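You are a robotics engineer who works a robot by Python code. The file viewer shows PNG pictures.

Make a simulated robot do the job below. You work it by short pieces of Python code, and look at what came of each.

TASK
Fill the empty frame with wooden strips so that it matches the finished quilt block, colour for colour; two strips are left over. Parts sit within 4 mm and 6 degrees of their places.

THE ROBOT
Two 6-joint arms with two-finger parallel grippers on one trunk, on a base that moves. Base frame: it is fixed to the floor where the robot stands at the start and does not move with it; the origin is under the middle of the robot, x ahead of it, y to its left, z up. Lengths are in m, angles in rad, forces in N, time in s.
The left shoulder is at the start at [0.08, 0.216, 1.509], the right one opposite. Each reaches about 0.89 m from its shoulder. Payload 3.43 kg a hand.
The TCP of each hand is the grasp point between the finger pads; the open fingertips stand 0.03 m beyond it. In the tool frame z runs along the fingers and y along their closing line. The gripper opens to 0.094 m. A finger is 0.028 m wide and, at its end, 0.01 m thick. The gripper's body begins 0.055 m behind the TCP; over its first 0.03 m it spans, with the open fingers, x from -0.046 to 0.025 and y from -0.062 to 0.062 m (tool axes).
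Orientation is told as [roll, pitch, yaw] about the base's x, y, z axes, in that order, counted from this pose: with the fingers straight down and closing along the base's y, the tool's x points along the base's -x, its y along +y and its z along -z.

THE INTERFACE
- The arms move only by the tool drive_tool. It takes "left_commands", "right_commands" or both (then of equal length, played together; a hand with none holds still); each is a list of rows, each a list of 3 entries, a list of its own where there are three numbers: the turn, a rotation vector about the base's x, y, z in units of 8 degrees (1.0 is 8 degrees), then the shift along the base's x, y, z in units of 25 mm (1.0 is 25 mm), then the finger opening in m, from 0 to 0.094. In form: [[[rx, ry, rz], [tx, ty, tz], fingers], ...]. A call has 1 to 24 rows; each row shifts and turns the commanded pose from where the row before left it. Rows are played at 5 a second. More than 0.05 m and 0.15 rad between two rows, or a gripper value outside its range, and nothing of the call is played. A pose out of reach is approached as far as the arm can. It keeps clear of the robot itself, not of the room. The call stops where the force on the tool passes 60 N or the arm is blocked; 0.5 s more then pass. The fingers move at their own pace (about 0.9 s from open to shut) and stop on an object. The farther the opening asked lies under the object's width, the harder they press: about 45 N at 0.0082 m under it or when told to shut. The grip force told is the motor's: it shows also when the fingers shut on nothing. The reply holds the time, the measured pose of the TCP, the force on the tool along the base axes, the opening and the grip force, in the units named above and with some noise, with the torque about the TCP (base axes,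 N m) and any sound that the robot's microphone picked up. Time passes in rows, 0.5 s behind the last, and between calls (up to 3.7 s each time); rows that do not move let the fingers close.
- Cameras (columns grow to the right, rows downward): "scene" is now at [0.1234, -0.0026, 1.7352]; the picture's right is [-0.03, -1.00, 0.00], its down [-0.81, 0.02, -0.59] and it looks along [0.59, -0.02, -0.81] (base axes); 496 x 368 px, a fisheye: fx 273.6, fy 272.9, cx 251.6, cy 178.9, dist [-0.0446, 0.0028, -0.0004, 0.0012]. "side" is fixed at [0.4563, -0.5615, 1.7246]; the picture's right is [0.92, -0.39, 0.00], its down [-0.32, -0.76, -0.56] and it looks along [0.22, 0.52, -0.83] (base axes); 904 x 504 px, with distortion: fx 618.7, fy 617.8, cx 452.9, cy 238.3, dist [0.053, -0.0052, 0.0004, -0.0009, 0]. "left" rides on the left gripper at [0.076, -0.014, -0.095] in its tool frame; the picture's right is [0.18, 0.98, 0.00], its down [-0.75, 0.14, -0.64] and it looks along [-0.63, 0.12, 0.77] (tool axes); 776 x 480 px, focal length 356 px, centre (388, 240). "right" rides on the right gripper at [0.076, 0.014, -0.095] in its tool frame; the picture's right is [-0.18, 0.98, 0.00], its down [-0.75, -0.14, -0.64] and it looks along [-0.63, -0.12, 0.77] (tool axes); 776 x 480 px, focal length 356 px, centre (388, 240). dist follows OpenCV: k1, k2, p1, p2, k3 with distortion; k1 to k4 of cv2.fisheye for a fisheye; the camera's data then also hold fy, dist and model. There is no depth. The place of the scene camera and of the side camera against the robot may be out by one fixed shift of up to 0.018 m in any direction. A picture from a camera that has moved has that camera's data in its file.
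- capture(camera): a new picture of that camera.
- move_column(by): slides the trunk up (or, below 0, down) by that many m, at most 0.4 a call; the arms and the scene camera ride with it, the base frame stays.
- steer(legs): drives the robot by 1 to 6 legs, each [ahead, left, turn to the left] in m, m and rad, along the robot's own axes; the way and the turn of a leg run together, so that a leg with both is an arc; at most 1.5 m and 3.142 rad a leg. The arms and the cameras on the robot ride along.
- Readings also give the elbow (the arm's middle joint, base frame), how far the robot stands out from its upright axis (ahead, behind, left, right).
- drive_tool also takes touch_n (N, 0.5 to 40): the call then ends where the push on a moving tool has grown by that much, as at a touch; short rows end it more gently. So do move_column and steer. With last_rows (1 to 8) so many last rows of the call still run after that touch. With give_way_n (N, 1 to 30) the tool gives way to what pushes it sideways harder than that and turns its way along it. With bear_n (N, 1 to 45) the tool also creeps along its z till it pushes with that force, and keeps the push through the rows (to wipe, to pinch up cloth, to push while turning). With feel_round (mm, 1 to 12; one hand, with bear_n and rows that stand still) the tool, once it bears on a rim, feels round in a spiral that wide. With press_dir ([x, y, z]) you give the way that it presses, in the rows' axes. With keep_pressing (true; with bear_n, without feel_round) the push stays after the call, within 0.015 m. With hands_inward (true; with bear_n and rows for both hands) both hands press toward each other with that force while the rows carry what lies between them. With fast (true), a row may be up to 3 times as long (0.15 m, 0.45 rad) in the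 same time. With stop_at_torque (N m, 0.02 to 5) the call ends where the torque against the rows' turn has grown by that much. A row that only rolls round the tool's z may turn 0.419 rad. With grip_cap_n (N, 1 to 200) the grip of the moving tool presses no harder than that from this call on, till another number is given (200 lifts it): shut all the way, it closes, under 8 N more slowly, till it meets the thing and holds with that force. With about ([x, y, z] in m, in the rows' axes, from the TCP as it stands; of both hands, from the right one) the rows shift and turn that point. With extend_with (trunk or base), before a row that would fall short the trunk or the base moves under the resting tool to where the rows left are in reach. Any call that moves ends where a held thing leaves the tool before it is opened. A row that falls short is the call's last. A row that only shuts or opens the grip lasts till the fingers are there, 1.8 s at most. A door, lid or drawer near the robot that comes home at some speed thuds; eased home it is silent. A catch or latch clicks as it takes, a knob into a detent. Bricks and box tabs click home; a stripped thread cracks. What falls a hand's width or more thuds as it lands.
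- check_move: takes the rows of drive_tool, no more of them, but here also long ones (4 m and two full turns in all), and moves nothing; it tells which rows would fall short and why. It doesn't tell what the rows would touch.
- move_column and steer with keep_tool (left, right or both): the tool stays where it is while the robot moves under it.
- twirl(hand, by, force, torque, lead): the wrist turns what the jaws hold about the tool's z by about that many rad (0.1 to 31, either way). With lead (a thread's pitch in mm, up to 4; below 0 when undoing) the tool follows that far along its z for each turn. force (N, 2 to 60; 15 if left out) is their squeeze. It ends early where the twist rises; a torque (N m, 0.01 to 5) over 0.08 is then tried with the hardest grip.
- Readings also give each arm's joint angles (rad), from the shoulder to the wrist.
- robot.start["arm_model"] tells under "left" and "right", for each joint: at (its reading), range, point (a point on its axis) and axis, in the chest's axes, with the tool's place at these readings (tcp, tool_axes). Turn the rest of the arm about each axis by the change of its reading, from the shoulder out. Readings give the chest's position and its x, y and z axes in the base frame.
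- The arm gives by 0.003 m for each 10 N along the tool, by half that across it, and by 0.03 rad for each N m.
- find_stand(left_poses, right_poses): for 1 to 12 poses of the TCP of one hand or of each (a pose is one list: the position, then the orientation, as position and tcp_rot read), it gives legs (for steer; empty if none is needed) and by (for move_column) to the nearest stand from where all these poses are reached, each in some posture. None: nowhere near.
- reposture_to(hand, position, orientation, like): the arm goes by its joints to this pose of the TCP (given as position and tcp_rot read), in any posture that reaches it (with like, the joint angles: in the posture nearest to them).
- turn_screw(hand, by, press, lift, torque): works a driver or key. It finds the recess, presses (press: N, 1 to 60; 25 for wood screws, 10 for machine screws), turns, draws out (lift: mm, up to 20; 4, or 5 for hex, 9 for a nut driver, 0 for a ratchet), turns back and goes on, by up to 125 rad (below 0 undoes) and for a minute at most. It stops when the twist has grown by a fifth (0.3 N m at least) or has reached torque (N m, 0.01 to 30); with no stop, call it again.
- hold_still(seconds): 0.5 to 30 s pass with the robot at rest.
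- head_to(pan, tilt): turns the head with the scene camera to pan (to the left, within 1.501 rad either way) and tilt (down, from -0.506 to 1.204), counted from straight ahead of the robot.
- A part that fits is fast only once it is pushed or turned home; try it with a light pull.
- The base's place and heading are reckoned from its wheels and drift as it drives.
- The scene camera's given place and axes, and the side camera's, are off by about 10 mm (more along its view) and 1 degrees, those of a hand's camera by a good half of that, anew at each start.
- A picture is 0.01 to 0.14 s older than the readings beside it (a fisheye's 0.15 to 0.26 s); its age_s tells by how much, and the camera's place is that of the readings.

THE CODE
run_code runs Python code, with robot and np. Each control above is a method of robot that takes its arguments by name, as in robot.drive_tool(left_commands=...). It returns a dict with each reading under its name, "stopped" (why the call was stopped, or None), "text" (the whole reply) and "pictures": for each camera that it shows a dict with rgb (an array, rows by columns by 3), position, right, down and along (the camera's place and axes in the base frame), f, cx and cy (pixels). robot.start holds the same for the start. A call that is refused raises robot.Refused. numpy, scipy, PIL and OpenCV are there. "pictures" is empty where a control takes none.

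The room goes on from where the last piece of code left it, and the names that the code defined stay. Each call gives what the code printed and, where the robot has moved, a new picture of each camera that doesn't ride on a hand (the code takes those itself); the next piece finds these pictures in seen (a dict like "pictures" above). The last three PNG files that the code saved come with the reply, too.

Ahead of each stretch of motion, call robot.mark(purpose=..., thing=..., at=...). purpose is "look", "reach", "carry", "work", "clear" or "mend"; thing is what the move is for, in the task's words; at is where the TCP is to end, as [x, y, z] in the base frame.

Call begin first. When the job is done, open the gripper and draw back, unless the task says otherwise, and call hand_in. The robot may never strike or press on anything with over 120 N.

Request:
begin()

```text
The code runs in /workdir/runs/start0.
clock: 0.0
left_position: [0.5862, 0.2525, 1.0986]
left_tcp_rot: [0.0, 0.0, -0.001]
left_contact_force: [-0.1, 0.2, 0.4]
left_ft_torque: [0.0, -0.03, 0.02]
left_grip_width: 0.0941
left_grasp_force: 0.0
left_joint angles: [0.072, 0.489, 0.0, 1.508, 0.0, -1.997, -0.072]
left_elbow: [0.2821, 0.2288, 1.2082]
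right_position: [0.4892, -0.2575, 1.0583]
right_tcp_rot: [0.0, -0.003, 0.001]
right_contact_force: [-0.4, -0.3, -0.4]
right_ft_torque: [0.02, -0.02, -0.01]
right_grip_width: 0.0937
right_grasp_force: 0.0
right_joint angles: [0.101, 0.197, 0.0, 1.817, 0.0, -2.011, -0.101]
right_elbow: [0.1865, -0.2284, 1.1599]
trunk travel left (down, up): [-0.84, 0.0]
robot x, y, heading: [-0.001, 0.0008, -0.001]
stands out: [0.632, 0.332, 0.314, 0.319]
chest position: [0.0005, -0.0001, 1.5089]
chest axes: [[1.0, 0.0, -0.0003], [0.0, 1.0, 0.0], [0.0003, 0.0, 1.0]]
head pan, tilt: [-0.028, 0.937]
at 0 s; pictures: scene, side
```

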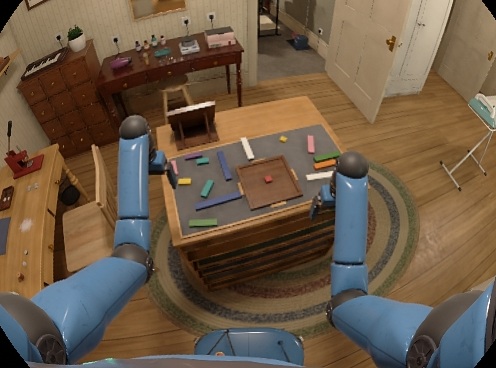

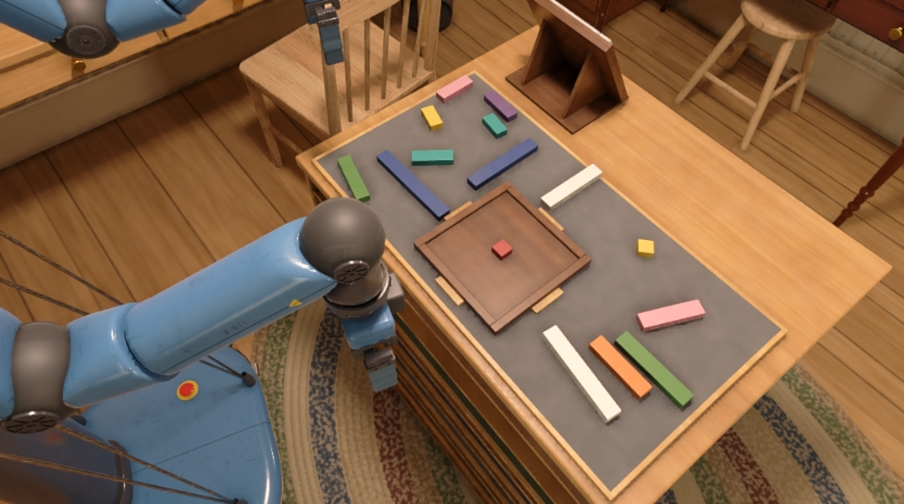

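```python
from PIL import Image
import cv2, json
print(robot.start.keys())
for k,v in robot.start.items():
    if k not in('pictures','text'): print(k, v)
P=robot.start['pictures']
for k,p in P.items():
    print(k,{a:b for a,b in p.items() if a!='rgb'})
def save(img,name,s=1,box=None):
    if box is not None: img=img[box[1]:box[3],box[0]:box[2]]
    im=Image.fromarray(np.ascontiguousarray(img).astype(np.uint8))
    if s!=1: im=im.resize((int(im.width*s),int(im.height*s)),Image.LANCZOS)
    im.save(name)
save(P['scene']['rgb'],'a.png',5,(140,80,360,260))
L=robot.capture(camera='left'); R=robot.capture(camera='right')
print(L.keys())
save(L['pictures']['left']['rgb'],'l.png',1.5); save(R['pictures']['right']['rgb'],'r.png',1.5)
```

```text
dict_keys(['stopped', 'text', 'clock', 'left_position', 'left_tcp_rot', 'left_contact_force', 'left_ft_torque', 'left_grip_width', 'left_grasp_force', 'left_joint angles', 'left_elbow', 'right_position', 'right_tcp_rot', 'right_contact_force', 'right_ft_torque', 'right_grip_width', 'right_grasp_force', 'right_joint angles', 'right_elbow', 'trunk travel left (down, up)', 'robot x, y, heading', 'stands out', 'chest position', 'chest axes', 'head pan, tilt', 'pictures', 'arm_model'])
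stopped None
clock 0.0
left_position [0.5862, 0.2525, 1.0986]
left_tcp_rot [0.0, 0.0, -0.001]
left_contact_force [-0.1, 0.2, 0.4]
left_ft_torque [0.0, -0.03, 0.02]
left_grip_width 0.0941
left_grasp_force 0.0
left_joint angles [0.072, 0.489, 0.0, 1.508, 0.0, -1.997, -0.072]
left_elbow [0.2821, 0.2288, 1.2082]
right_position [0.4892, -0.2575, 1.0583]
right_tcp_rot [0.0, -0.003, 0.001]
right_contact_force [-0.4, -0.3, -0.4]
right_ft_torque [0.02, -0.02, -0.01]
right_grip_width 0.0937
right_grasp_force 0.0
right_joint angles [0.101, 0.197, 0.0, 1.817, 0.0, -2.011, -0.101]
right_elbow [0.1865, -0.2284, 1.1599]
trunk travel left (down, up) [-0.84, 0.0]
robot x, y, heading [-0.001, 0.0008, -0.001]
stands out [0.632, 0.332, 0.314, 0.319]
chest position [0.0005, -0.0001, 1.5089]
chest axes [[1.0, 0.0, -0.0003], [0.0, 1.0, 0.0], [0.0003, 0.0, 1.0]]
head pan, tilt [-0.028, 0.937]
arm_model {'left': {'at': [0.07173, 0.48869, 0.0, 1.50779, 0.0, -1.99648, -0.07173], 'range': [[-1.8675, 1.8675], [-1.15192, 2.16421], [0.0, 0.0], [0.03491, 2.56563], [-2.86234, 2.86234], [-2.00713, 2.00713], [-3.00197, 3.00197]], 'point': [[0.0796, 0.2156, 0.1021], [0.0796, 0.2156, 0.0002], [0.1306, 0.2193, -0.0958], [0.282, 0.2302, -0.3024], [0.3896, 0.2379, -0.2941], [0.5857, 0.252, -0.2048], [0.5857, 0.252, -0.2748]], 'axis': [[-0.0003, 0.0, 1.0], [0.0717, -0.9974, 0.0], [0.0, 0.0, 0.0], [0.0717, -0.9974, 0.0], [-0.9083, -0.0653, -0.4133], [0.0718, -0.9974, 0.0], [-0.0003, 0.0, 1.0]], 'slides': [False, False, False, False, False, False, False], 'tcp': [0.5858, 0.252, -0.4098], 'tool_axes': [[-1.0, 0.0, -0.0003], [0.0, 1.0, 0.0], [0.0003, 0.0, -1.0]]}, 'right': {'at': [0.10158, 0.19687, 0.0, 1.81724, 0.0, -2.00992, -0.10158], 'range': [[-1.8675, 1.8675], [-1.15192, 2.16421], [0.0, 0.0], [0.03491, 2.56563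], [-2.86234, 2.86234], [-2.00713, 2.00713], [-3.00197, 3.00197]], 'point': [[0.0796, -0.2156, 0.1021], [0.0796, -0.2156, 0.0002], [0.1008, -0.2178, -0.1064], [0.1863, -0.2265, -0.3479], [0.2934, -0.2374, -0.3378], [0.4875, -0.2572, -0.2451], [0.4878, -0.2572, -0.3151]], 'axis': [[0.0003, 0.0, -1.0], [-0.1014, -0.9948, 0.0], [0.0, 0.0, 0.0], [-0.1014, -0.9948, 0.0], [0.8986, -0.0916, 0.429], [-0.1015, -0.9948, 0.0], [0.0042, -0.0005, -1.0]], 'slides': [False, False, False, False, False, False, False], 'tcp': [0.4883, -0.2573, -0.4501], 'tool_axes': [[-1.0, 0.0, -0.0042], [0.0, 1.0, -0.0005], [0.0042, -0.0005, -1.0]]}}
scene {'position': array([ 0.1234, -0.0026,  1.7352]), 'right': array([-0.0283, -0.9996,  0.    ]), 'down': array([-0.8057,  0.0228, -0.5918]), 'along': array([ 0.5916, -0.0167, -0.8061]), 'f': 273.6, 'cx': 251.6, 'cy': 178.9, 'fy': 272.9, 'dist': array([-0.0446,  0.0028, -0.0004,  0.0012]), 'model': 'fisheye', 'age_s': 0.22}
right {'position': array([ 0.4121, -0.2434,  1.1517]), 'right': array([ 0.1837,  0.983 , -0.0015]), 'down': array([ 0.7515, -0.1395,  0.6447]), 'along': array([ 0.6335, -0.1196, -0.7644]), 'f': 355.8, 'cx': 388.0, 'cy': 240.0, 'age_s': 0.03}
left {'position': array([0.5106, 0.2367, 1.1939]), 'right': array([-1.847e-01,  9.828e-01, -3.000e-04]), 'down': array([0.7537, 0.1419, 0.6416]), 'along': array([ 0.6307,  0.1183, -0.767 ]), 'f': 355.8, 'cx': 388.0, 'cy': 240.0, 'age_s': 0.045}
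side {'position': array([ 0.4563, -0.5615,  1.7246]), 'right': array([ 0.9225, -0.3859,  0.    ]), 'down': array([-0.3191, -0.7629, -0.5623]), 'along': array([ 0.217 ,  0.5188, -0.8269]), 'f': 618.7, 'cx': 452.9, 'cy': 238.3, 'fy': 617.8, 'dist': array([ 0.053 , -0.0052,  0.0004, -0.0009,  0.    ]), 'model': 'radial', 'age_s': 0.1}
dict_keys(['stopped', 'text', 'taken', 'pictures'])
at 0 s; pictures: a.png, l.png, r.png
```

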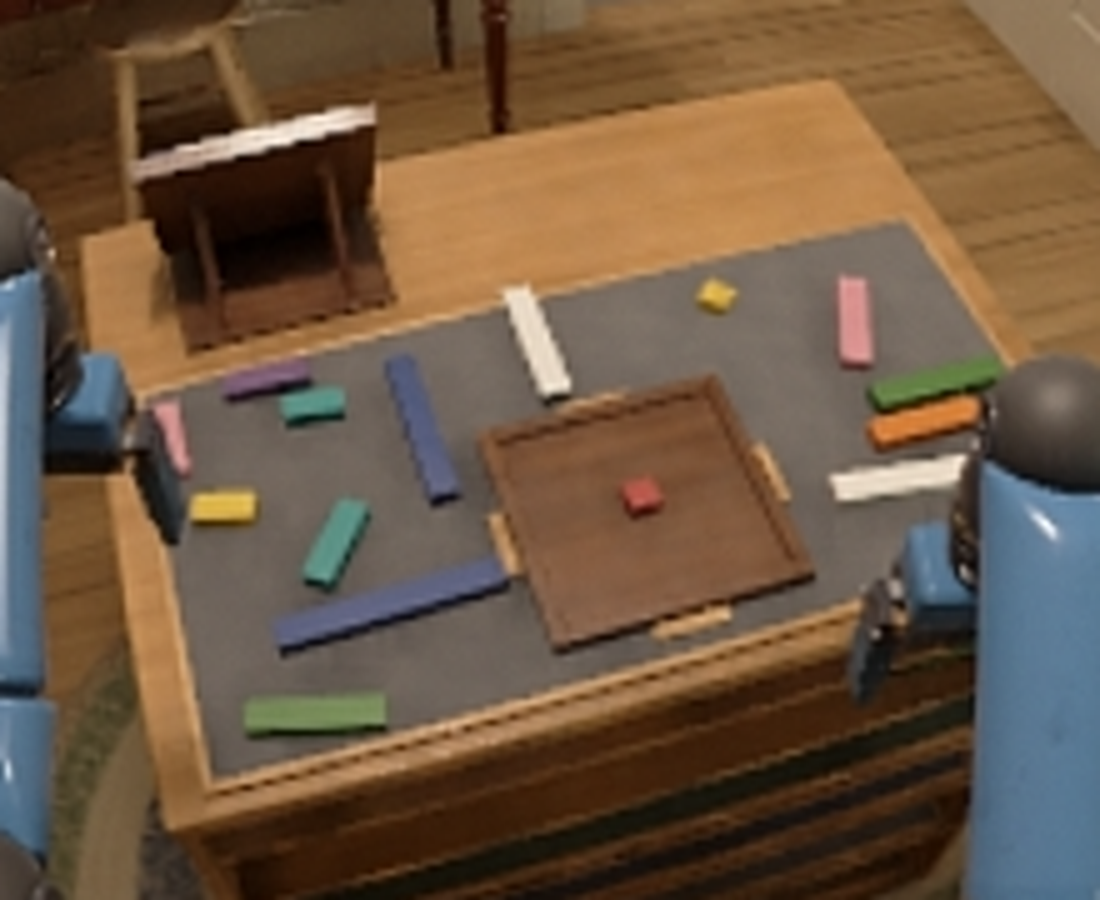

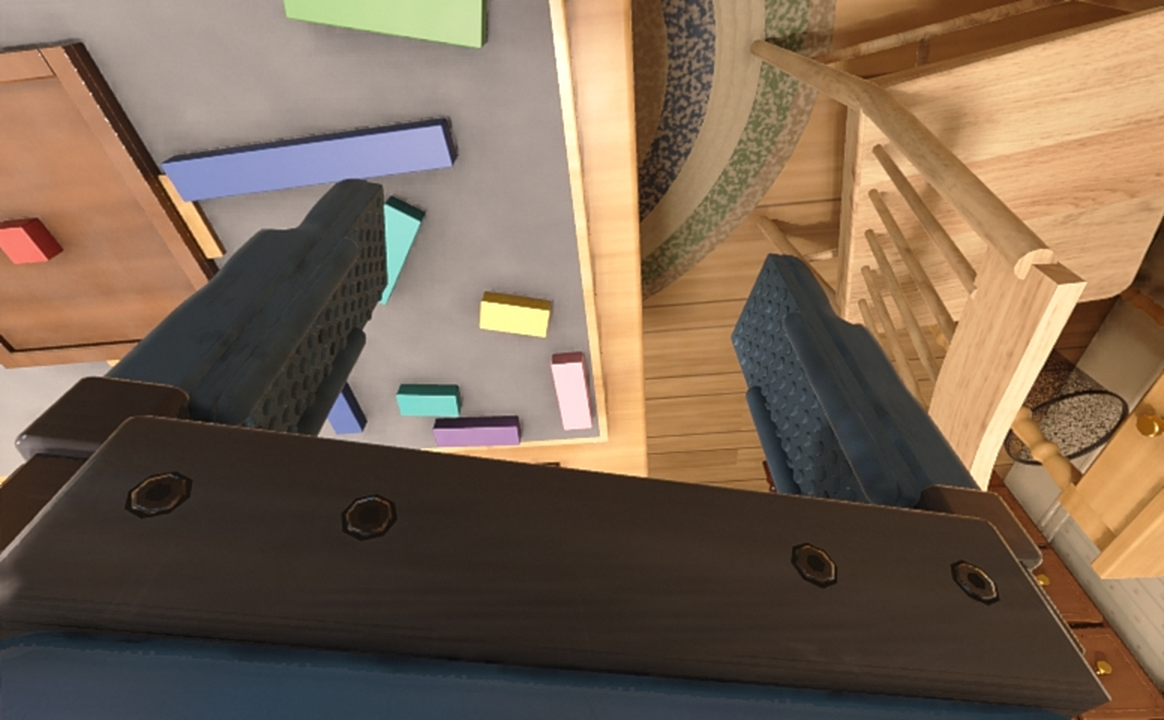

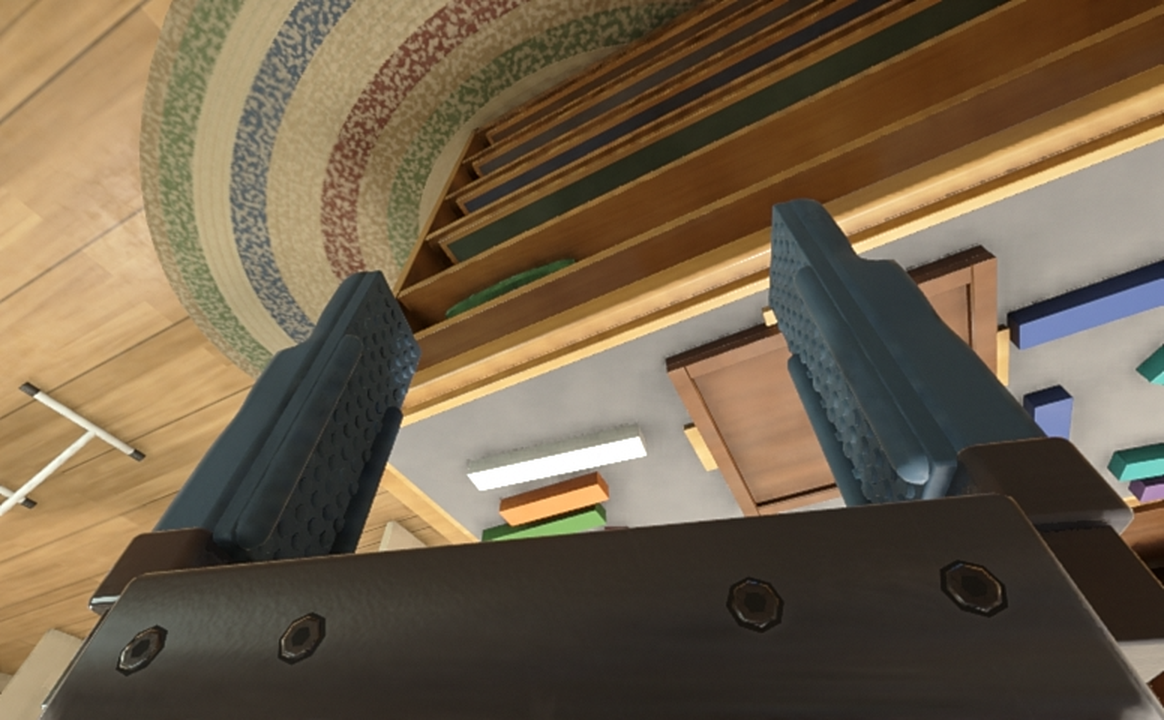

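```python
from scipy.spatial.transform import Rotation as Rot
from scipy.optimize import least_squares
np.set_printoptions(precision=4,suppress=True,linewidth=160)
def Kof(p): return np.array([[p['f'],0,p['cx']],[0,p.get('fy',p['f']),p['cy']],[0,0,1.]])
def Rof(p):
    M=np.array([p['right'],p['down'],p['along']],float); u,s,vt=np.linalg.svd(M); return u@vt
def rays(p,uv):
    uv=np.asarray(uv,float).reshape(-1,1,2); K=Kof(p)
    if p.get('model')=='fisheye': n=cv2.fisheye.undistortPoints(uv,K,np.array(p['dist'],float))
    elif 'dist' in p: n=cv2.undistortPoints(uv,K,np.array(p['dist'],float))
    else: n=cv2.undistortPoints(uv,K,None)
    n=n.reshape(-1,2); d=np.c_[n,np.ones(len(n))]@Rof(p)
    return d/np.linalg.norm(d,axis=1)[:,None]
def proj(p,X):
    X=np.asarray(X,float).reshape(-1,3); c=(X-np.array(p['position']))@Rof(p).T; K=Kof(p)
    if p.get('model')=='fisheye': return cv2.fisheye.projectPoints(c.reshape(-1,1,3),np.zeros(3),np.zeros(3),K,np.array(p['dist'],float))[0].reshape(-1,2)
    if 'dist' in p: return cv2.projectPoints(c.reshape(-1,1,3),np.zeros(3),np.zeros(3),K,np.array(p['dist'],float))[0].reshape(-1,2)
    return np.c_[K[0,0]*c[:,0]/c[:,2]+K[0,2],K[1,1]*c[:,1]/c[:,2]+K[1,2]]
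def onz(p,uv,z):
    d=rays(p,uv); o=np.array(p['position']); return o+d*((z-o[2])/d[:,2])[:,None]
def tri(obs):
    A=np.zeros((3,3));b=np.zeros(3)
    for p,uv in obs:
        d=rays(p,uv)[0];M=np.eye(3)-np.outer(d,d);A+=M;b+=M@np.array(p['position'])
    X=np.linalg.solve(A,b)
    return X,[np.round(proj(p,X)[0]-uv,1) for p,uv in obs]
S0=P['side'];C0=P['scene'];L0=L['pictures']['left'];R0=R['pictures']['right']
sc=lambda u,v:np.array([140+(u+.5)/5-.5,80+(v+.5)/5-.5])
print('red',tri([(S0,(502,247)),(C0,sc(641,491)),(L0,(22/1.5,241/1.5))]))
print('yel2',tri([(S0,(431.5,116)),(C0,sc(223,505)),(L0,(514/1.5,319/1.5))]))
print('teal2',tri([(S0,(495,123)),(C0,sc(313,403)),(L0,(428/1.5,405/1.5))]))
print('white',tri([(S0,(581,372)),(R0,(558/1.5,462/1.5))]))
print('easel top R',tri([(S0,(610,42)),(C0,sc(373,104))]))
print('easel base',tri([(S0,(573,133)),(C0,sc(397,300))]),tri([(S0,(506,79)),(C0,sc(187,348))]))
save(S0['rgb'],'a.png',3,(290,0,660,250));save(S0['rgb'],'b.png',3,(400,150,800,450))
```

```text
red (array([ 0.7404, -0.0835,  0.8888]), [array([-1.1,  0.4]), array([0.3, 1.6]), array([0.9, 8.4])])
yel2 (array([0.7419, 0.2363, 0.8878]), [array([-2.2,  0.8]), array([1.8, 0.5]), array([5.1, 6.6])])
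teal2 (array([0.8458, 0.1748, 0.8843]), [array([-2. ,  1.6]), array([1.3, 0.6]), array([3.8, 6.5])])
white (array([ 0.7553, -0.3213,  0.8723]), [array([-0.9,  5.6]), array([5.4, 3.6])])
easel top R (array([1.0274, 0.1251, 1.0532]), [array([ 0.6, -1.2]), array([0.2, 0.5])])
easel base (array([0.9907, 0.1196, 0.8577]), [array([ 0.3, -0.5]), array([0.1, 0.2])]) (array([0.939 , 0.3073, 0.8578]), [array([ 0.6, -1.2]), array([0.2, 0.5])])
at 0 s; pictures: a.png, b.png
```

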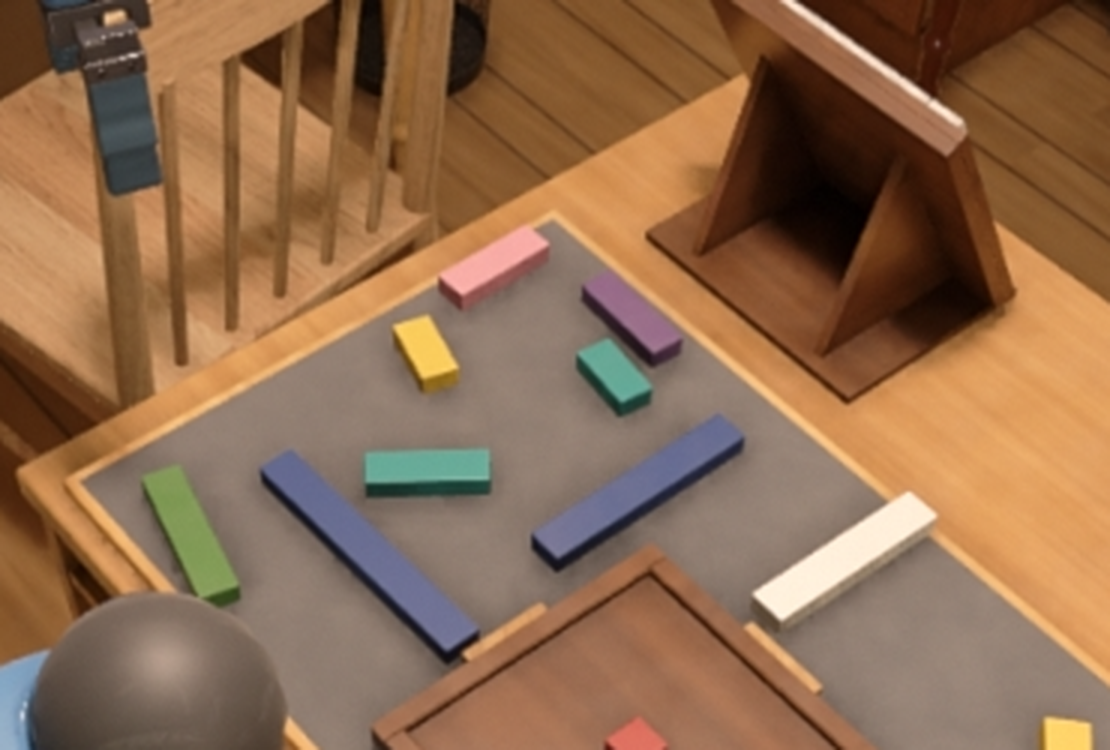

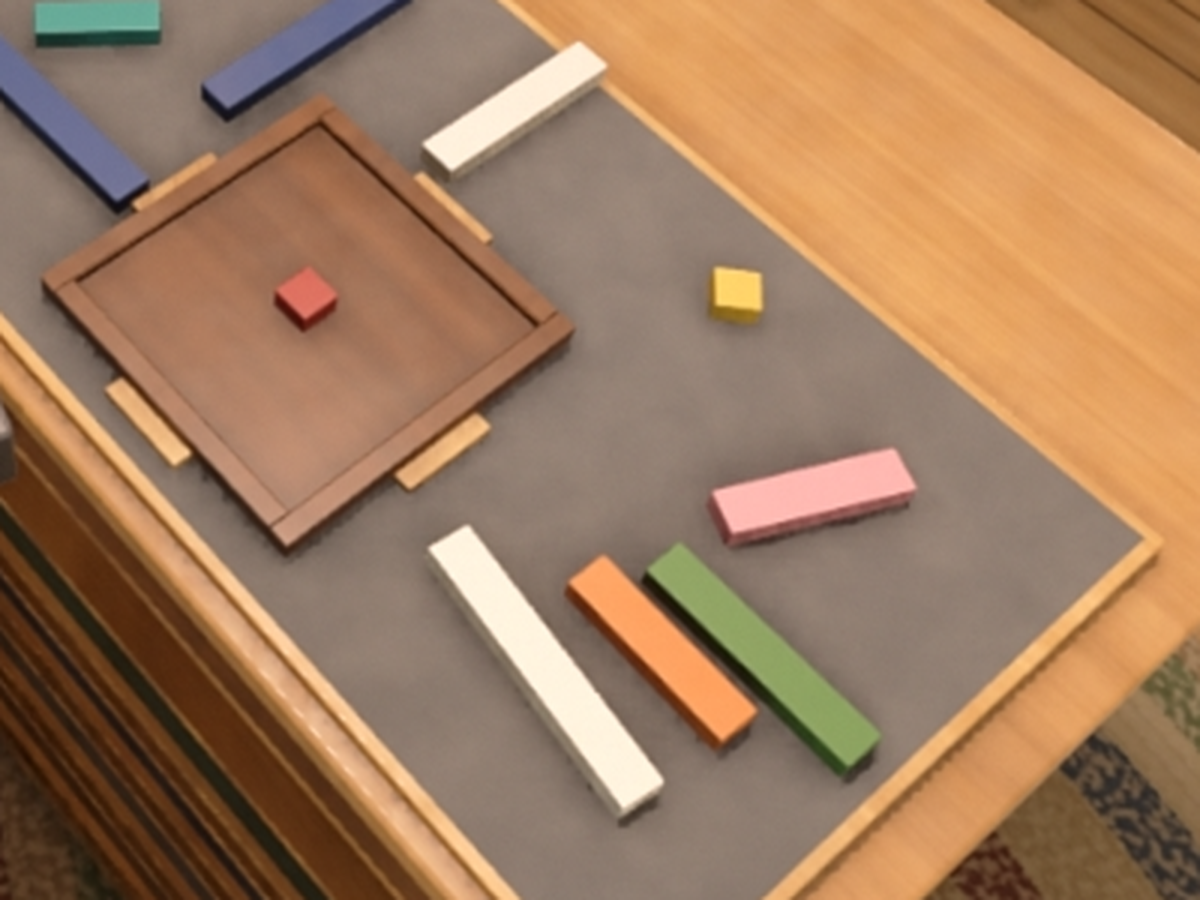

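```python
def ortho(p,z,c,half,res,ang=0,grid=None):
    # picture: up = direction ang, left = +90deg ; half=(half width, half height)
    a=np.array([np.cos(ang),np.sin(ang)]);b=np.array([-np.sin(ang),np.cos(ang)])
    W=int(round(2*half[0]/res));H=int(round(2*half[1]/res))
    uu,vv=np.meshgrid(np.arange(W),np.arange(H))
    XY=np.array(c[:2])+(half[1]-vv[...,None]*res)*a+(half[0]-uu[...,None]*res)*b
    X=np.c_[XY.reshape(-1,2),np.full(W*H,z)]
    m=proj(p,X).reshape(H,W,2).astype(np.float32)
    im=cv2.remap(p['rgb'],m[...,0],m[...,1],cv2.INTER_CUBIC)
    return im
def s3(u,v,o): return np.array([o[0]+(u+.5)/3-.5,o[1]+(v+.5)/3-.5])
A_=(290,0);B_=(400,150)
tops={'pink3':(A_,[(440,276),(528,226),(550,244),(462,296)]),'purple':(A_,[(583,288),(607,270),(682,338),(655,354)]),
'teal2':(A_,[(577,354),(606,338),(651,386),(621,402)]),'yel2':(A_,[(392,325),(428,315),(459,368),(423,378)]),
'teal3':(A_,[(365,452),(489,450),(490,480),(365,483)]),'blue6':(A_,[(532,535),(721,414),(745,434),(555,557)]),
'blue7':(A_,[(261,468),(291,450),(480,628),(448,650)]),'green4':(A_,[(142,475),(179,465),(240,587),(200,598)]),
'white5':(A_,[(752,594),(911,491),(937,514),(778,620)]),'yel1':(B_,[(713,267),(761,270),(763,311),(715,308)]),
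'pink4':(B_,[(712,492),(894,449),(916,487),(731,533)]),'green5':(B_,[(646,570),(680,543),(880,735),(844,767)]),
'orange':(B_,[(568,583),(604,556),(757,711),(720,741)]),'white6':(B_,[(428,549),(468,525),(664,783),(621,811)]),
'red':(B_,[(276,290),(310,267),(337,294),(304,318)]),'frame':(B_,[(42,277),(322,94),(574,322),(286,543)])}
rough={}
for k,(o,c) in tops.items():
    X=onz(S0,[s3(u,v,o) for u,v in c],0.875)[:,:2]
    e1=(X[1]-X[0]+X[2]-X[3])/2;e2=(X[3]-X[0]+X[2]-X[1])/2
    if np.linalg.norm(e1)<np.linalg.norm(e2): e1,e2=e2,e1
    an=(np.degrees(np.arctan2(e1[1],e1[0]))+90)%180-90
    rough[k]=(X.mean(0),an)
    print(k,X.mean(0),round(an,1),round(np.linalg.norm(e1)*1e3,1),round(np.linalg.norm(e2)*1e3,1))
print('table',onz(S0,[(296,157),(891,267),(590,500)],0.86))
print('base front',tri([(S0,(237,350)),(C0,(200,337))]), onz(C0,[(250,328)],0.3),onz(C0,[(250,328)],0.25),onz(S0,[(277,450)],0.3),onz(S0,[(277,450)],0.25))
print('anchors',tri([(S0,(248,379)),(C0,(226,332))]))
print('cabinet foot',onz(C0,[(205,292),(325,253)],0.0))
print('easel top L',onz(C0,[sc(132,165),sc(373,104)],1.053))
print('easel foot',onz(S0,[s3(1015,293,A_)],0.875))
save(ortho(S0,0.875,(0.8,-0.05),(0.55,0.4),0.001,np.radians(15)),'a.png')
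```

```text
pink3 [0.8239 0.3073] 17.2 76.1 23.3
purple [0.8862 0.2285] -76.5 76.2 23.2
teal2 [0.854 0.186] -80.4 49.7 23.7
yel2 [0.7518 0.2513] -89.0 51.5 24.5
teal3 [0.7153 0.156 ] -21.1 75.8 24.7
blue6 [0.829  0.0933] 16.6 153.6 21.5
blue7 [0.6593 0.1115] -72.5 179.1 23.3
green4 [0.5667 0.1634] -87.9 103.7 23.5
white5 [ 0.9169 -0.0028] 15.1 128.4 22.8
yel1 [ 0.965  -0.1645] 59.6 27.1 25.7
pink4 [ 0.9329 -0.2841] -7.9 100.7 23.1
green5 [ 0.8594 -0.3471] -74.8 124.6 24.7
orange [ 0.8168 -0.3269] -75.3 100.2 24.7
white6 [ 0.7598 -0.312 ] -82.1 152.3 25.2
red [ 0.7469 -0.0757] 16.3 24.5 23.0
frame [ 0.7441 -0.0799] 16.5 207.4 205.4
table [[ 0.4861  0.2605  0.86  ]
 [ 1.3099 -0.3414  0.86  ]
 [ 0.6888 -0.4681  0.86  ]]
base front (array([0.1924, 0.277 , 0.2108]), [array([-1.4,  1.5]), array([-0.4, -0.7])]) [[0.238  0.0023 0.3   ]] [[0.242  0.0025 0.25  ]] [[ 0.2456 -0.0453  0.3   ]] [[ 0.2383 -0.0272  0.25  ]]
anchors (array([0.2205, 0.1249, 0.3337]), [array([-2.2,  2.4]), array([-0.7, -1.1])])
cabinet foot [[ 0.5035  0.2857  0.    ]
 [ 0.7487 -0.5255  0.    ]]
easel top L [[0.9688 0.3214 1.053 ]
 [1.0309 0.126  1.053 ]]
easel foot [[1.1232 0.147  0.875 ]]
at 0 s; pictures: a.png
```

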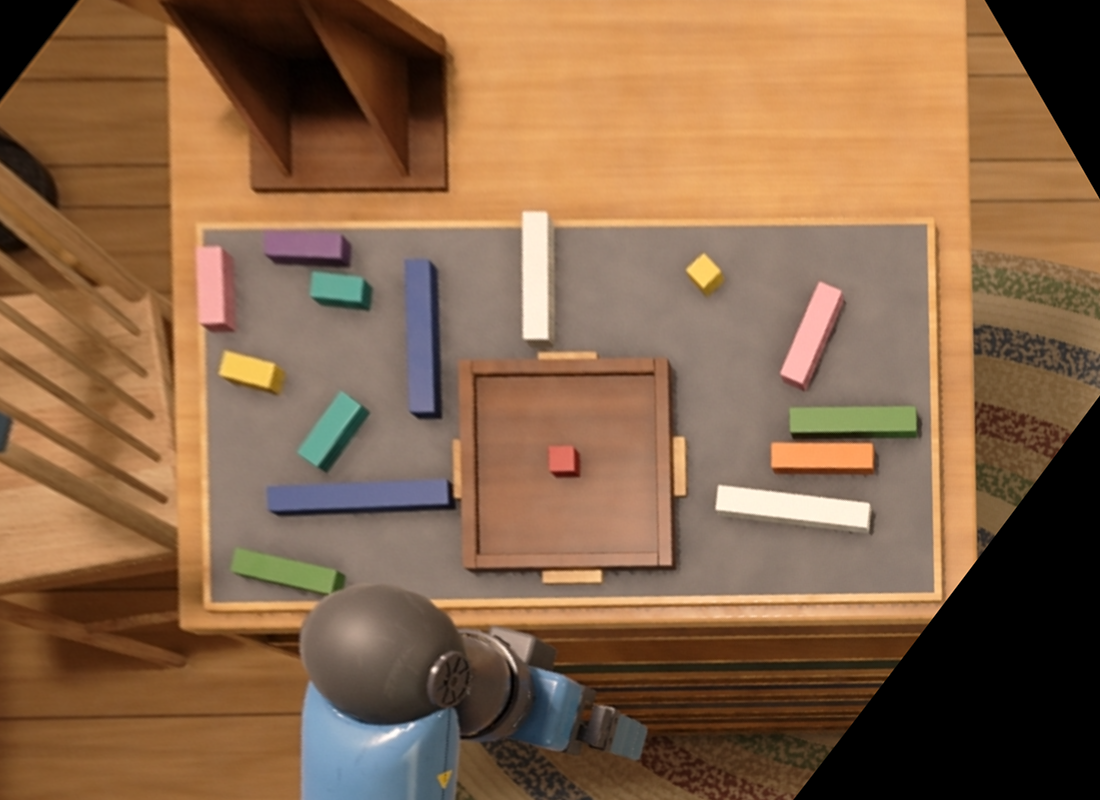

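```python
def cap(cam,n=1):
    ps=[robot.capture(camera=cam)['pictures'][cam] for _ in range(n)]
    p=dict(ps[-1])
    if n>1:
        p['rgb']=np.clip(np.mean([q['rgb'].astype(float) for q in ps],0)+.5,0,255).astype(np.uint8)
        for k in('position','right','down','along'): p[k]=np.mean([q[k] for q in ps],0)
        p['sd']=np.std([q['position'] for q in ps],0)
    return p
S0=cap('side',4);L0=cap('left',4);R0=cap('right',4);print(L0['sd'],L0['position'],R0['sd'])
th=np.radians(16.2)
def R2(a): return np.array([[np.cos(a),-np.sin(a)],[np.sin(a),np.cos(a)]])
goal=R2(th)@np.array([0.235,-0.29]); leg=R2(-th/2)@goal/np.sinc(th/2/np.pi)
print(goal,leg)
at=list(goal+R2(th)@np.array([0.586,0.2525]))+[1.0986]
robot.mark(purpose='reach',thing='wooden strips and the empty frame',at=[float(x) for x in at])
r=robot.steer(legs=[[float(leg[0]),float(leg[1]),float(th)]]);print(r['text'])
L1=cap('left',4);R1=cap('right',4);r1=r
save(L1['rgb'],'l.png',1.5);save(R1['rgb'],'r.png',1.5)
```

```text
[0. 0. 0.] [0.5106 0.2367 1.1939] [0. 0. 0.]
[ 0.3066 -0.2129] [ 0.2744 -0.2548]
clock: 3.4
left_position: [0.7956, 0.1854, 1.0976]
left_tcp_rot: [0.001, -0.002, 0.274]
left_contact_force: [0.5, 0.3, 0.3]
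left_ft_torque: [0.01, -0.03, 0.02]
left_grip_width: 0.0941
left_grasp_force: 0.1
left_joint angles: [0.072, 0.489, 0.0, 1.506, 0.0, -1.995, -0.072]
left_elbow: [0.5097, 0.0823, 1.2075]
right_position: [0.8388, -0.3303, 1.0586]
right_tcp_rot: [-0.001, -0.004, 0.275]
right_contact_force: [-0.6, -0.6, -0.7]
right_ft_torque: [-0.02, -0.01, -0.04]
right_grip_width: 0.0937
right_grasp_force: 0.2
right_joint angles: [0.101, 0.197, 0.0, 1.817, 0.0, -2.011, -0.101]
right_elbow: [0.5409, -0.3833, 1.1597]
trunk travel left (down, up): [-0.84, 0.0]
robot x, y, heading: [0.3002, -0.2183, 0.275]
stands out: [0.632, 0.392, 0.335, 0.346]
chest position: [0.3, -0.2147, 1.5074]
chest axes: [[0.9625, 0.2713, 0.0006], [-0.2713, 0.9625, -0.0008], [-0.0008, 0.0006, 1.0]]
head pan, tilt: [-0.028, 0.937]
at 3 s; pictures: scene, side, l.png, r.png
```

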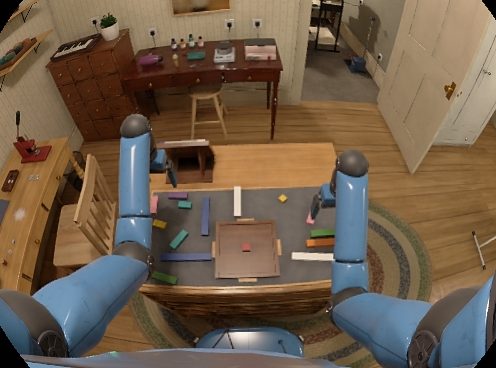

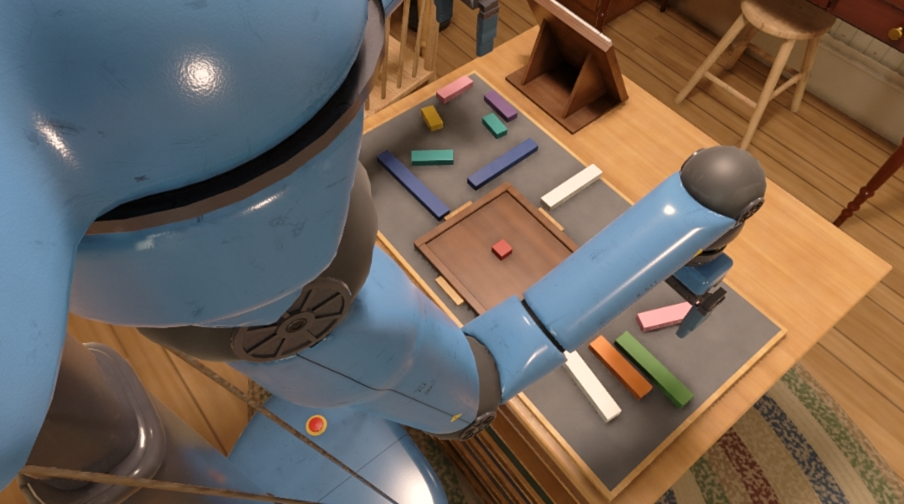

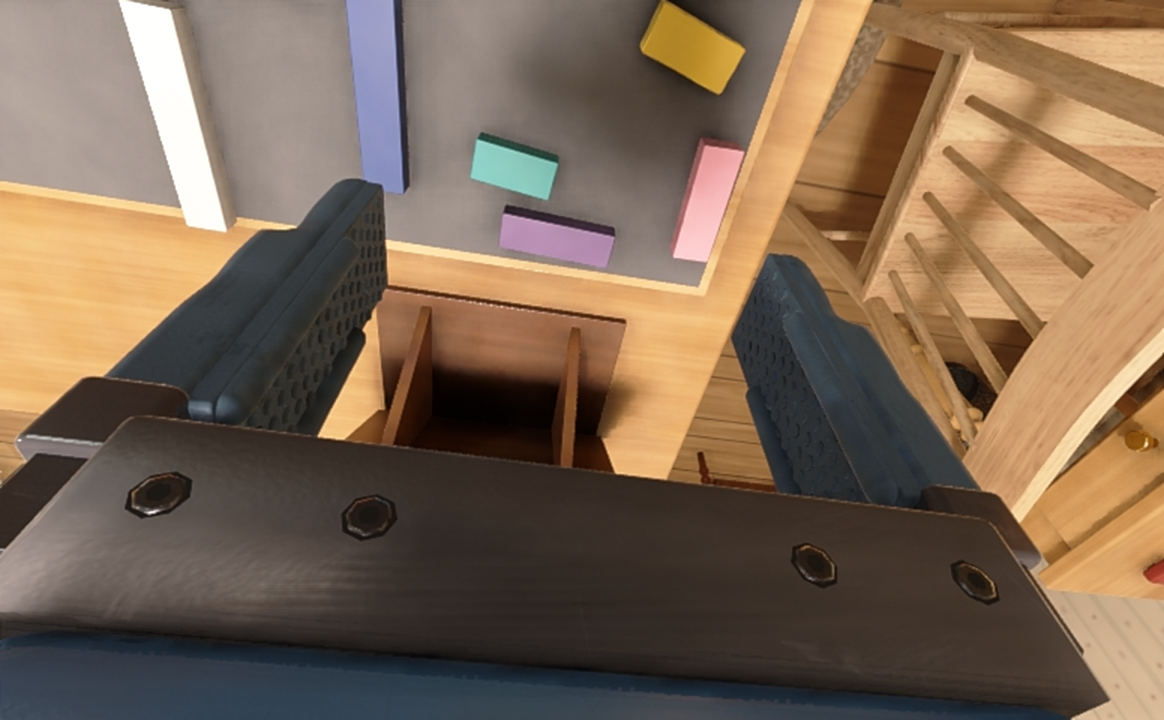

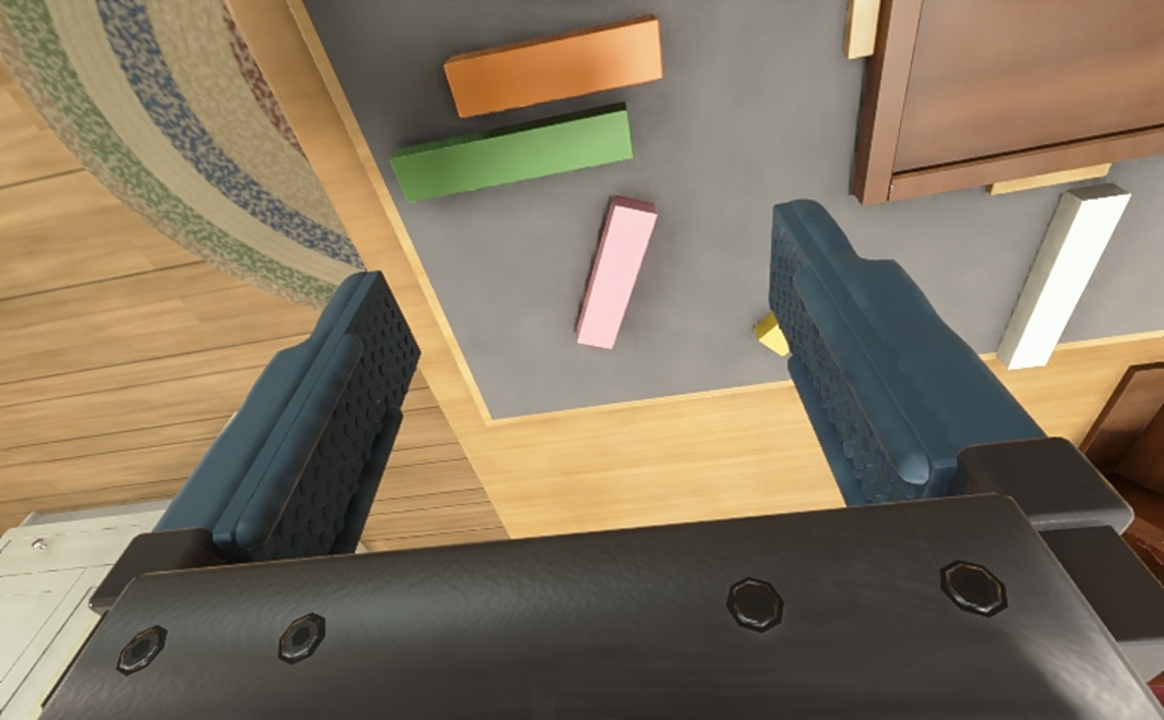

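```python
C1=seen['scene'];S1=seen['side']
AM=robot.start['arm_model'];RT0=np.diag([-1.,1,-1])
def tR(rpy): return Rot.from_euler('xyz',rpy).as_matrix()@RT0
def chest(r):
    M=np.array(r['chest axes']).T;u,s,vt=np.linalg.svd(M);return np.array(r['chest position']),u@vt
def fk(h,q,ch):
    m=AM[h];p=np.array(m['tcp']);u,s,vt=np.linalg.svd(np.array(m['tool_axes']).T);R=u@vt
    for i in range(6,-1,-1):
        a=np.array(m['axis'][i]);n=np.linalg.norm(a)
        if n<.5: continue
        Q=Rot.from_rotvec(a/n*(q[i]-m['at'][i])).as_matrix();c=np.array(m['point'][i]);p=c+Q@(p-c);R=Q@R
    return ch[0]+ch[1]@p,ch[1]@R
def ik(h,p,R,ch,q0):
    idx=[0,1,3,4,5,6];rg=np.array(AM[h]['range'])[idx]
    def f(x):
        q=np.zeros(7);q[idx]=x;pp,RR=fk(h,q,ch);return np.r_[(pp-p),0.3*Rot.from_matrix(RR@R.T).as_rotvec()]
    s=least_squares(f,np.clip(np.array(q0)[idx],rg[:,0]+1e-4,rg[:,1]-1e-4),bounds=(rg[:,0],rg[:,1]))
    q=np.zeros(7);q[idx]=s.x;return q,np.linalg.norm(s.fun)
def UV(u,v,z): return np.r_[R2(th)@np.array([u,v]),z]
def toUV(p): return R2(-th)@np.array(p[:2])
def Rz(a): return Rot.from_euler('z',a).as_matrix()
def Ry(a): return Rot.from_euler('y',a).as_matrix()
print(fk('left',r['left_joint angles'],chest(r))[0],fk('right',r['right_joint angles'],chest(r))[0])
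save(C1['rgb'],'a.png',5,(130,120,360,300))
print(tri([(S0,(610,42)),(C0,sc(373,104)),(C1,(208,139.5))]))
CMD={h:[np.array(r[h+'_position']),tR(r[h+'_tcp_rot']),0.094] for h in('left','right')}
def ease(n,a=0.2):
    t=(np.arange(n)+.5)/n;v=np.minimum(1,np.minimum(t,1-t)/a);return np.cumsum(v)/v.sum()
def torows(h,poses):
    p0,R0_,_=CMD[h];rows=[]
    for p,R,g in poses:
        rv=Rot.from_matrix(R@R0_.T).as_rotvec()
        rows.append([[float(x) for x in np.degrees(rv)/8],[float(x) for x in (p-p0)/0.025],float(g)]);p0,R0_=p,R
    return rows
pl=UV(1.035,-0.064,1.15)
p0=CMD['left'][0]
look=[(p0+(pl-p0)*s+np.array([0,0,0.015*np.sin(np.pi*s)]),Rz(0.274)@Ry(-np.radians(21)*s)@Rz(np.radians(158)*s)@RT0,0.094) for s in ease(23,0.15)]
q=r['left_joint angles']
for p,R,g in look[::2]:
    q,e=ik('left',p,R,chest(r),q);print(toUV(p),p[2].round(3),q,round(e,4))
print(robot.check_move(left_commands=torows('left',look))['text'])
```

```text
[0.796  0.1867 1.0974] [ 0.8399 -0.3299  1.0578]
(array([1.03  , 0.1265, 1.0532]), [array([ 1.5, -2.1]), array([-0.1,  0.1]), array([0.2, 1. ])])
[ 0.8174 -0.0441] 1.098 [ 0.069   0.491   0.      1.5058 -0.0007 -1.995  -0.0497] 0.0
[ 0.8303 -0.0453] 1.104 [ 0.0657  0.5192  0.      1.4775  0.0008 -1.9732  0.1173] 0.0
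[ 0.8527 -0.0473] 1.114 [ 0.0604  0.568   0.      1.4247  0.0031 -1.9318  0.4048] 0.0
[ 0.875  -0.0494] 1.123 [ 0.0553  0.6169  0.      1.366   0.005  -1.8847  0.6916] 0.0
[ 0.8974 -0.0514] 1.131 [ 0.0505  0.6659  0.      1.3002  0.0064 -1.8306  0.978 ] 0.0
[ 0.9198 -0.0535] 1.137 [ 0.0459  0.7154  0.      1.2263  0.0074 -1.7688  1.2638] 0.0
[ 0.9421 -0.0555] 1.142 [ 0.0416  0.766   0.      1.1426  0.0082 -1.6983  1.5492] 0.0
[ 0.9645 -0.0575] 1.146 [ 0.0375  0.8192  0.      1.0467  0.0087 -1.6182  1.8342] 0.0
[ 0.9869 -0.0596] 1.148 [ 0.0336  0.8773  0.      0.9346  0.009  -1.5268  2.1187] 0.0
[ 1.0092 -0.0616] 1.149 [ 0.0299  0.9448  0.      0.7982  0.0091 -1.4205  2.4029] 0.0
[ 1.0285 -0.0634] 1.15 [ 0.0268  1.0186  0.      0.6448  0.0092 -1.3088  2.6476] 0.0
[ 1.035 -0.064] 1.15 [ 0.0258  1.0502  0.      0.5787  0.0093 -1.2634  2.7298] 0.0
every row is in reach
at 3 s; pictures: scene, side, a.png
```

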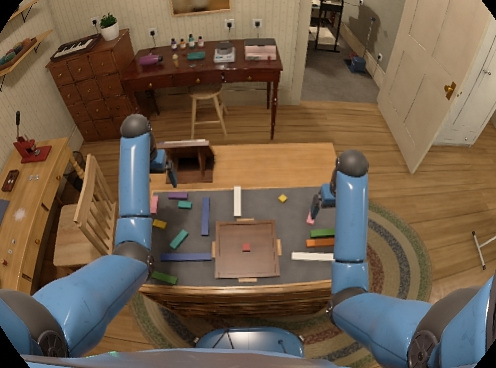

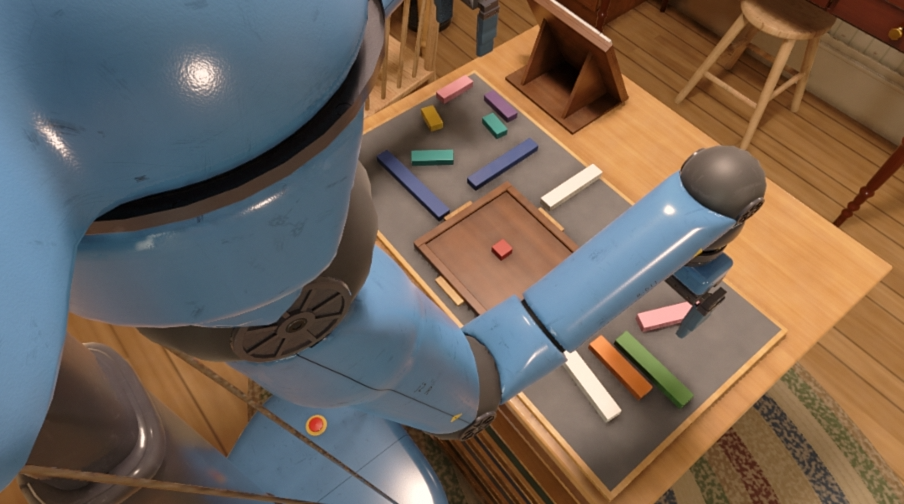

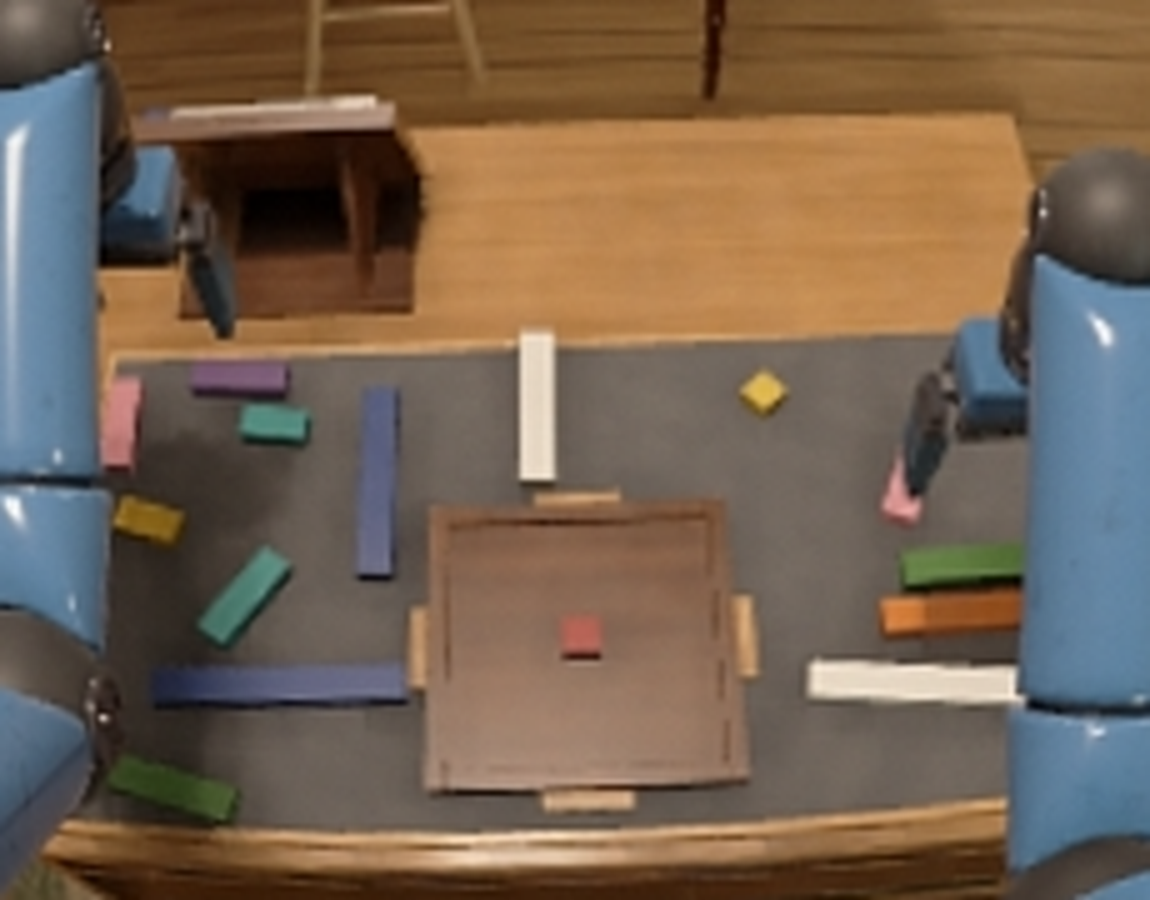

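```python
LAST=[r]
def brief(r,hs=('left','right')):
    print('t',r['clock'],'stopped',r['stopped'],'chest z',r['chest position'][2])
    for h in hs:
        e=Rot.from_matrix(tR(r[h+'_tcp_rot'])@CMD[h][1].T).as_rotvec()
        print(' ',h,r[h+'_position'],r[h+'_tcp_rot'],'err mm',np.round(1e3*(np.array(r[h+'_position'])-CMD[h][0]),1),'rot',e.round(3),'F',r[h+'_contact_force'],'grip',r[h+'_grip_width'],r[h+'_grasp_force'],'q',r[h+'_joint angles'])
def play(left=None,right=None,**kw):
    a={}
    n=max(len(x) for x in(left,right) if x)
    for h,x in(('left',left),('right',right)):
        if x:
            x=list(x)+[x[-1]]*(n-len(x));a[h+'_commands']=torows(h,x)
    r=robot.drive_tool(**a,**kw)
    for h,x in(('left',left),('right',right)):
        if x:
            CMD[h]=[x[-1][0].copy(),x[-1][1].copy(),x[-1][2]]
    brief(r,[h for h,x in(('left',left),('right',right)) if x])
    if r['stopped']:
        for h,x in(('left',left),('right',right)):
            if x: CMD[h][0]=np.array(r[h+'_position']);CMD[h][1]=tR(r[h+'_tcp_rot'])
    LAST.append(r);return r
robot.mark(purpose='look',thing='finished quilt block',at=[float(x) for x in pl])
r=play(left=look);print(r['text'])
L2=cap('left',3);L2['r']=r;L1['r']=r1;R1['r']=r1;L0['r']=robot.start;R0['r']=robot.start
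save(L2['rgb'],'l.png',2)
```

```text
t 8.3 stopped None chest z 1.5091
  left [1.0111, 0.227, 1.1496] [-0.141, 0.341, 3.008] err mm [-0.7 -0.3 -0.4] rot [-0.002 -0.002  0.   ] F [-0.3, 0.2, 0.0] grip 0.0941 0.0 q [0.028, 1.049, 0.0, 0.581, 0.016, -1.262, 2.726]
clock: 8.3
left_position: [1.0111, 0.227, 1.1496]
left_tcp_rot: [-0.141, 0.341, 3.008]
left_contact_force: [-0.3, 0.2, 0.0]
left_ft_torque: [0.01, -0.02, -0.01]
left_grip_width: 0.0941
left_grasp_force: 0.0
left_joint angles: [0.028, 1.049, 0.0, 0.581, 0.016, -1.262, 2.726]
left_elbow: [0.6398, 0.113, 1.3583]
right_position: [0.8403, -0.3308, 1.0587]
right_tcp_rot: [0.001, -0.004, 0.275]
right_contact_force: [0.3, 0.4, 0.5]
right_ft_torque: [0.04, 0.02, 0.02]
right_grip_width: 0.0937
right_grasp_force: 0.0
right_joint angles: [0.101, 0.197, 0.0, 1.817, 0.0, -2.011, -0.101]
right_elbow: [0.5409, -0.3833, 1.1597]
left joints allow a turn about the tool's z of: [5.585, -0.175]
trunk travel left (down, up): [-0.84, 0.0]
robot x, y, heading: [0.3004, -0.2183, 0.275]
stands out: [0.859, 0.392, 0.335, 0.346]
chest position: [0.3, -0.2157, 1.5091]
chest axes: [[0.9625, 0.2711, -0.0003], [-0.2711, 0.9625, -0.0001], [0.0002, 0.0001, 1.0]]
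head pan, tilt: [-0.028, 0.937]
at 8 s; pictures: scene, side, l.png
```

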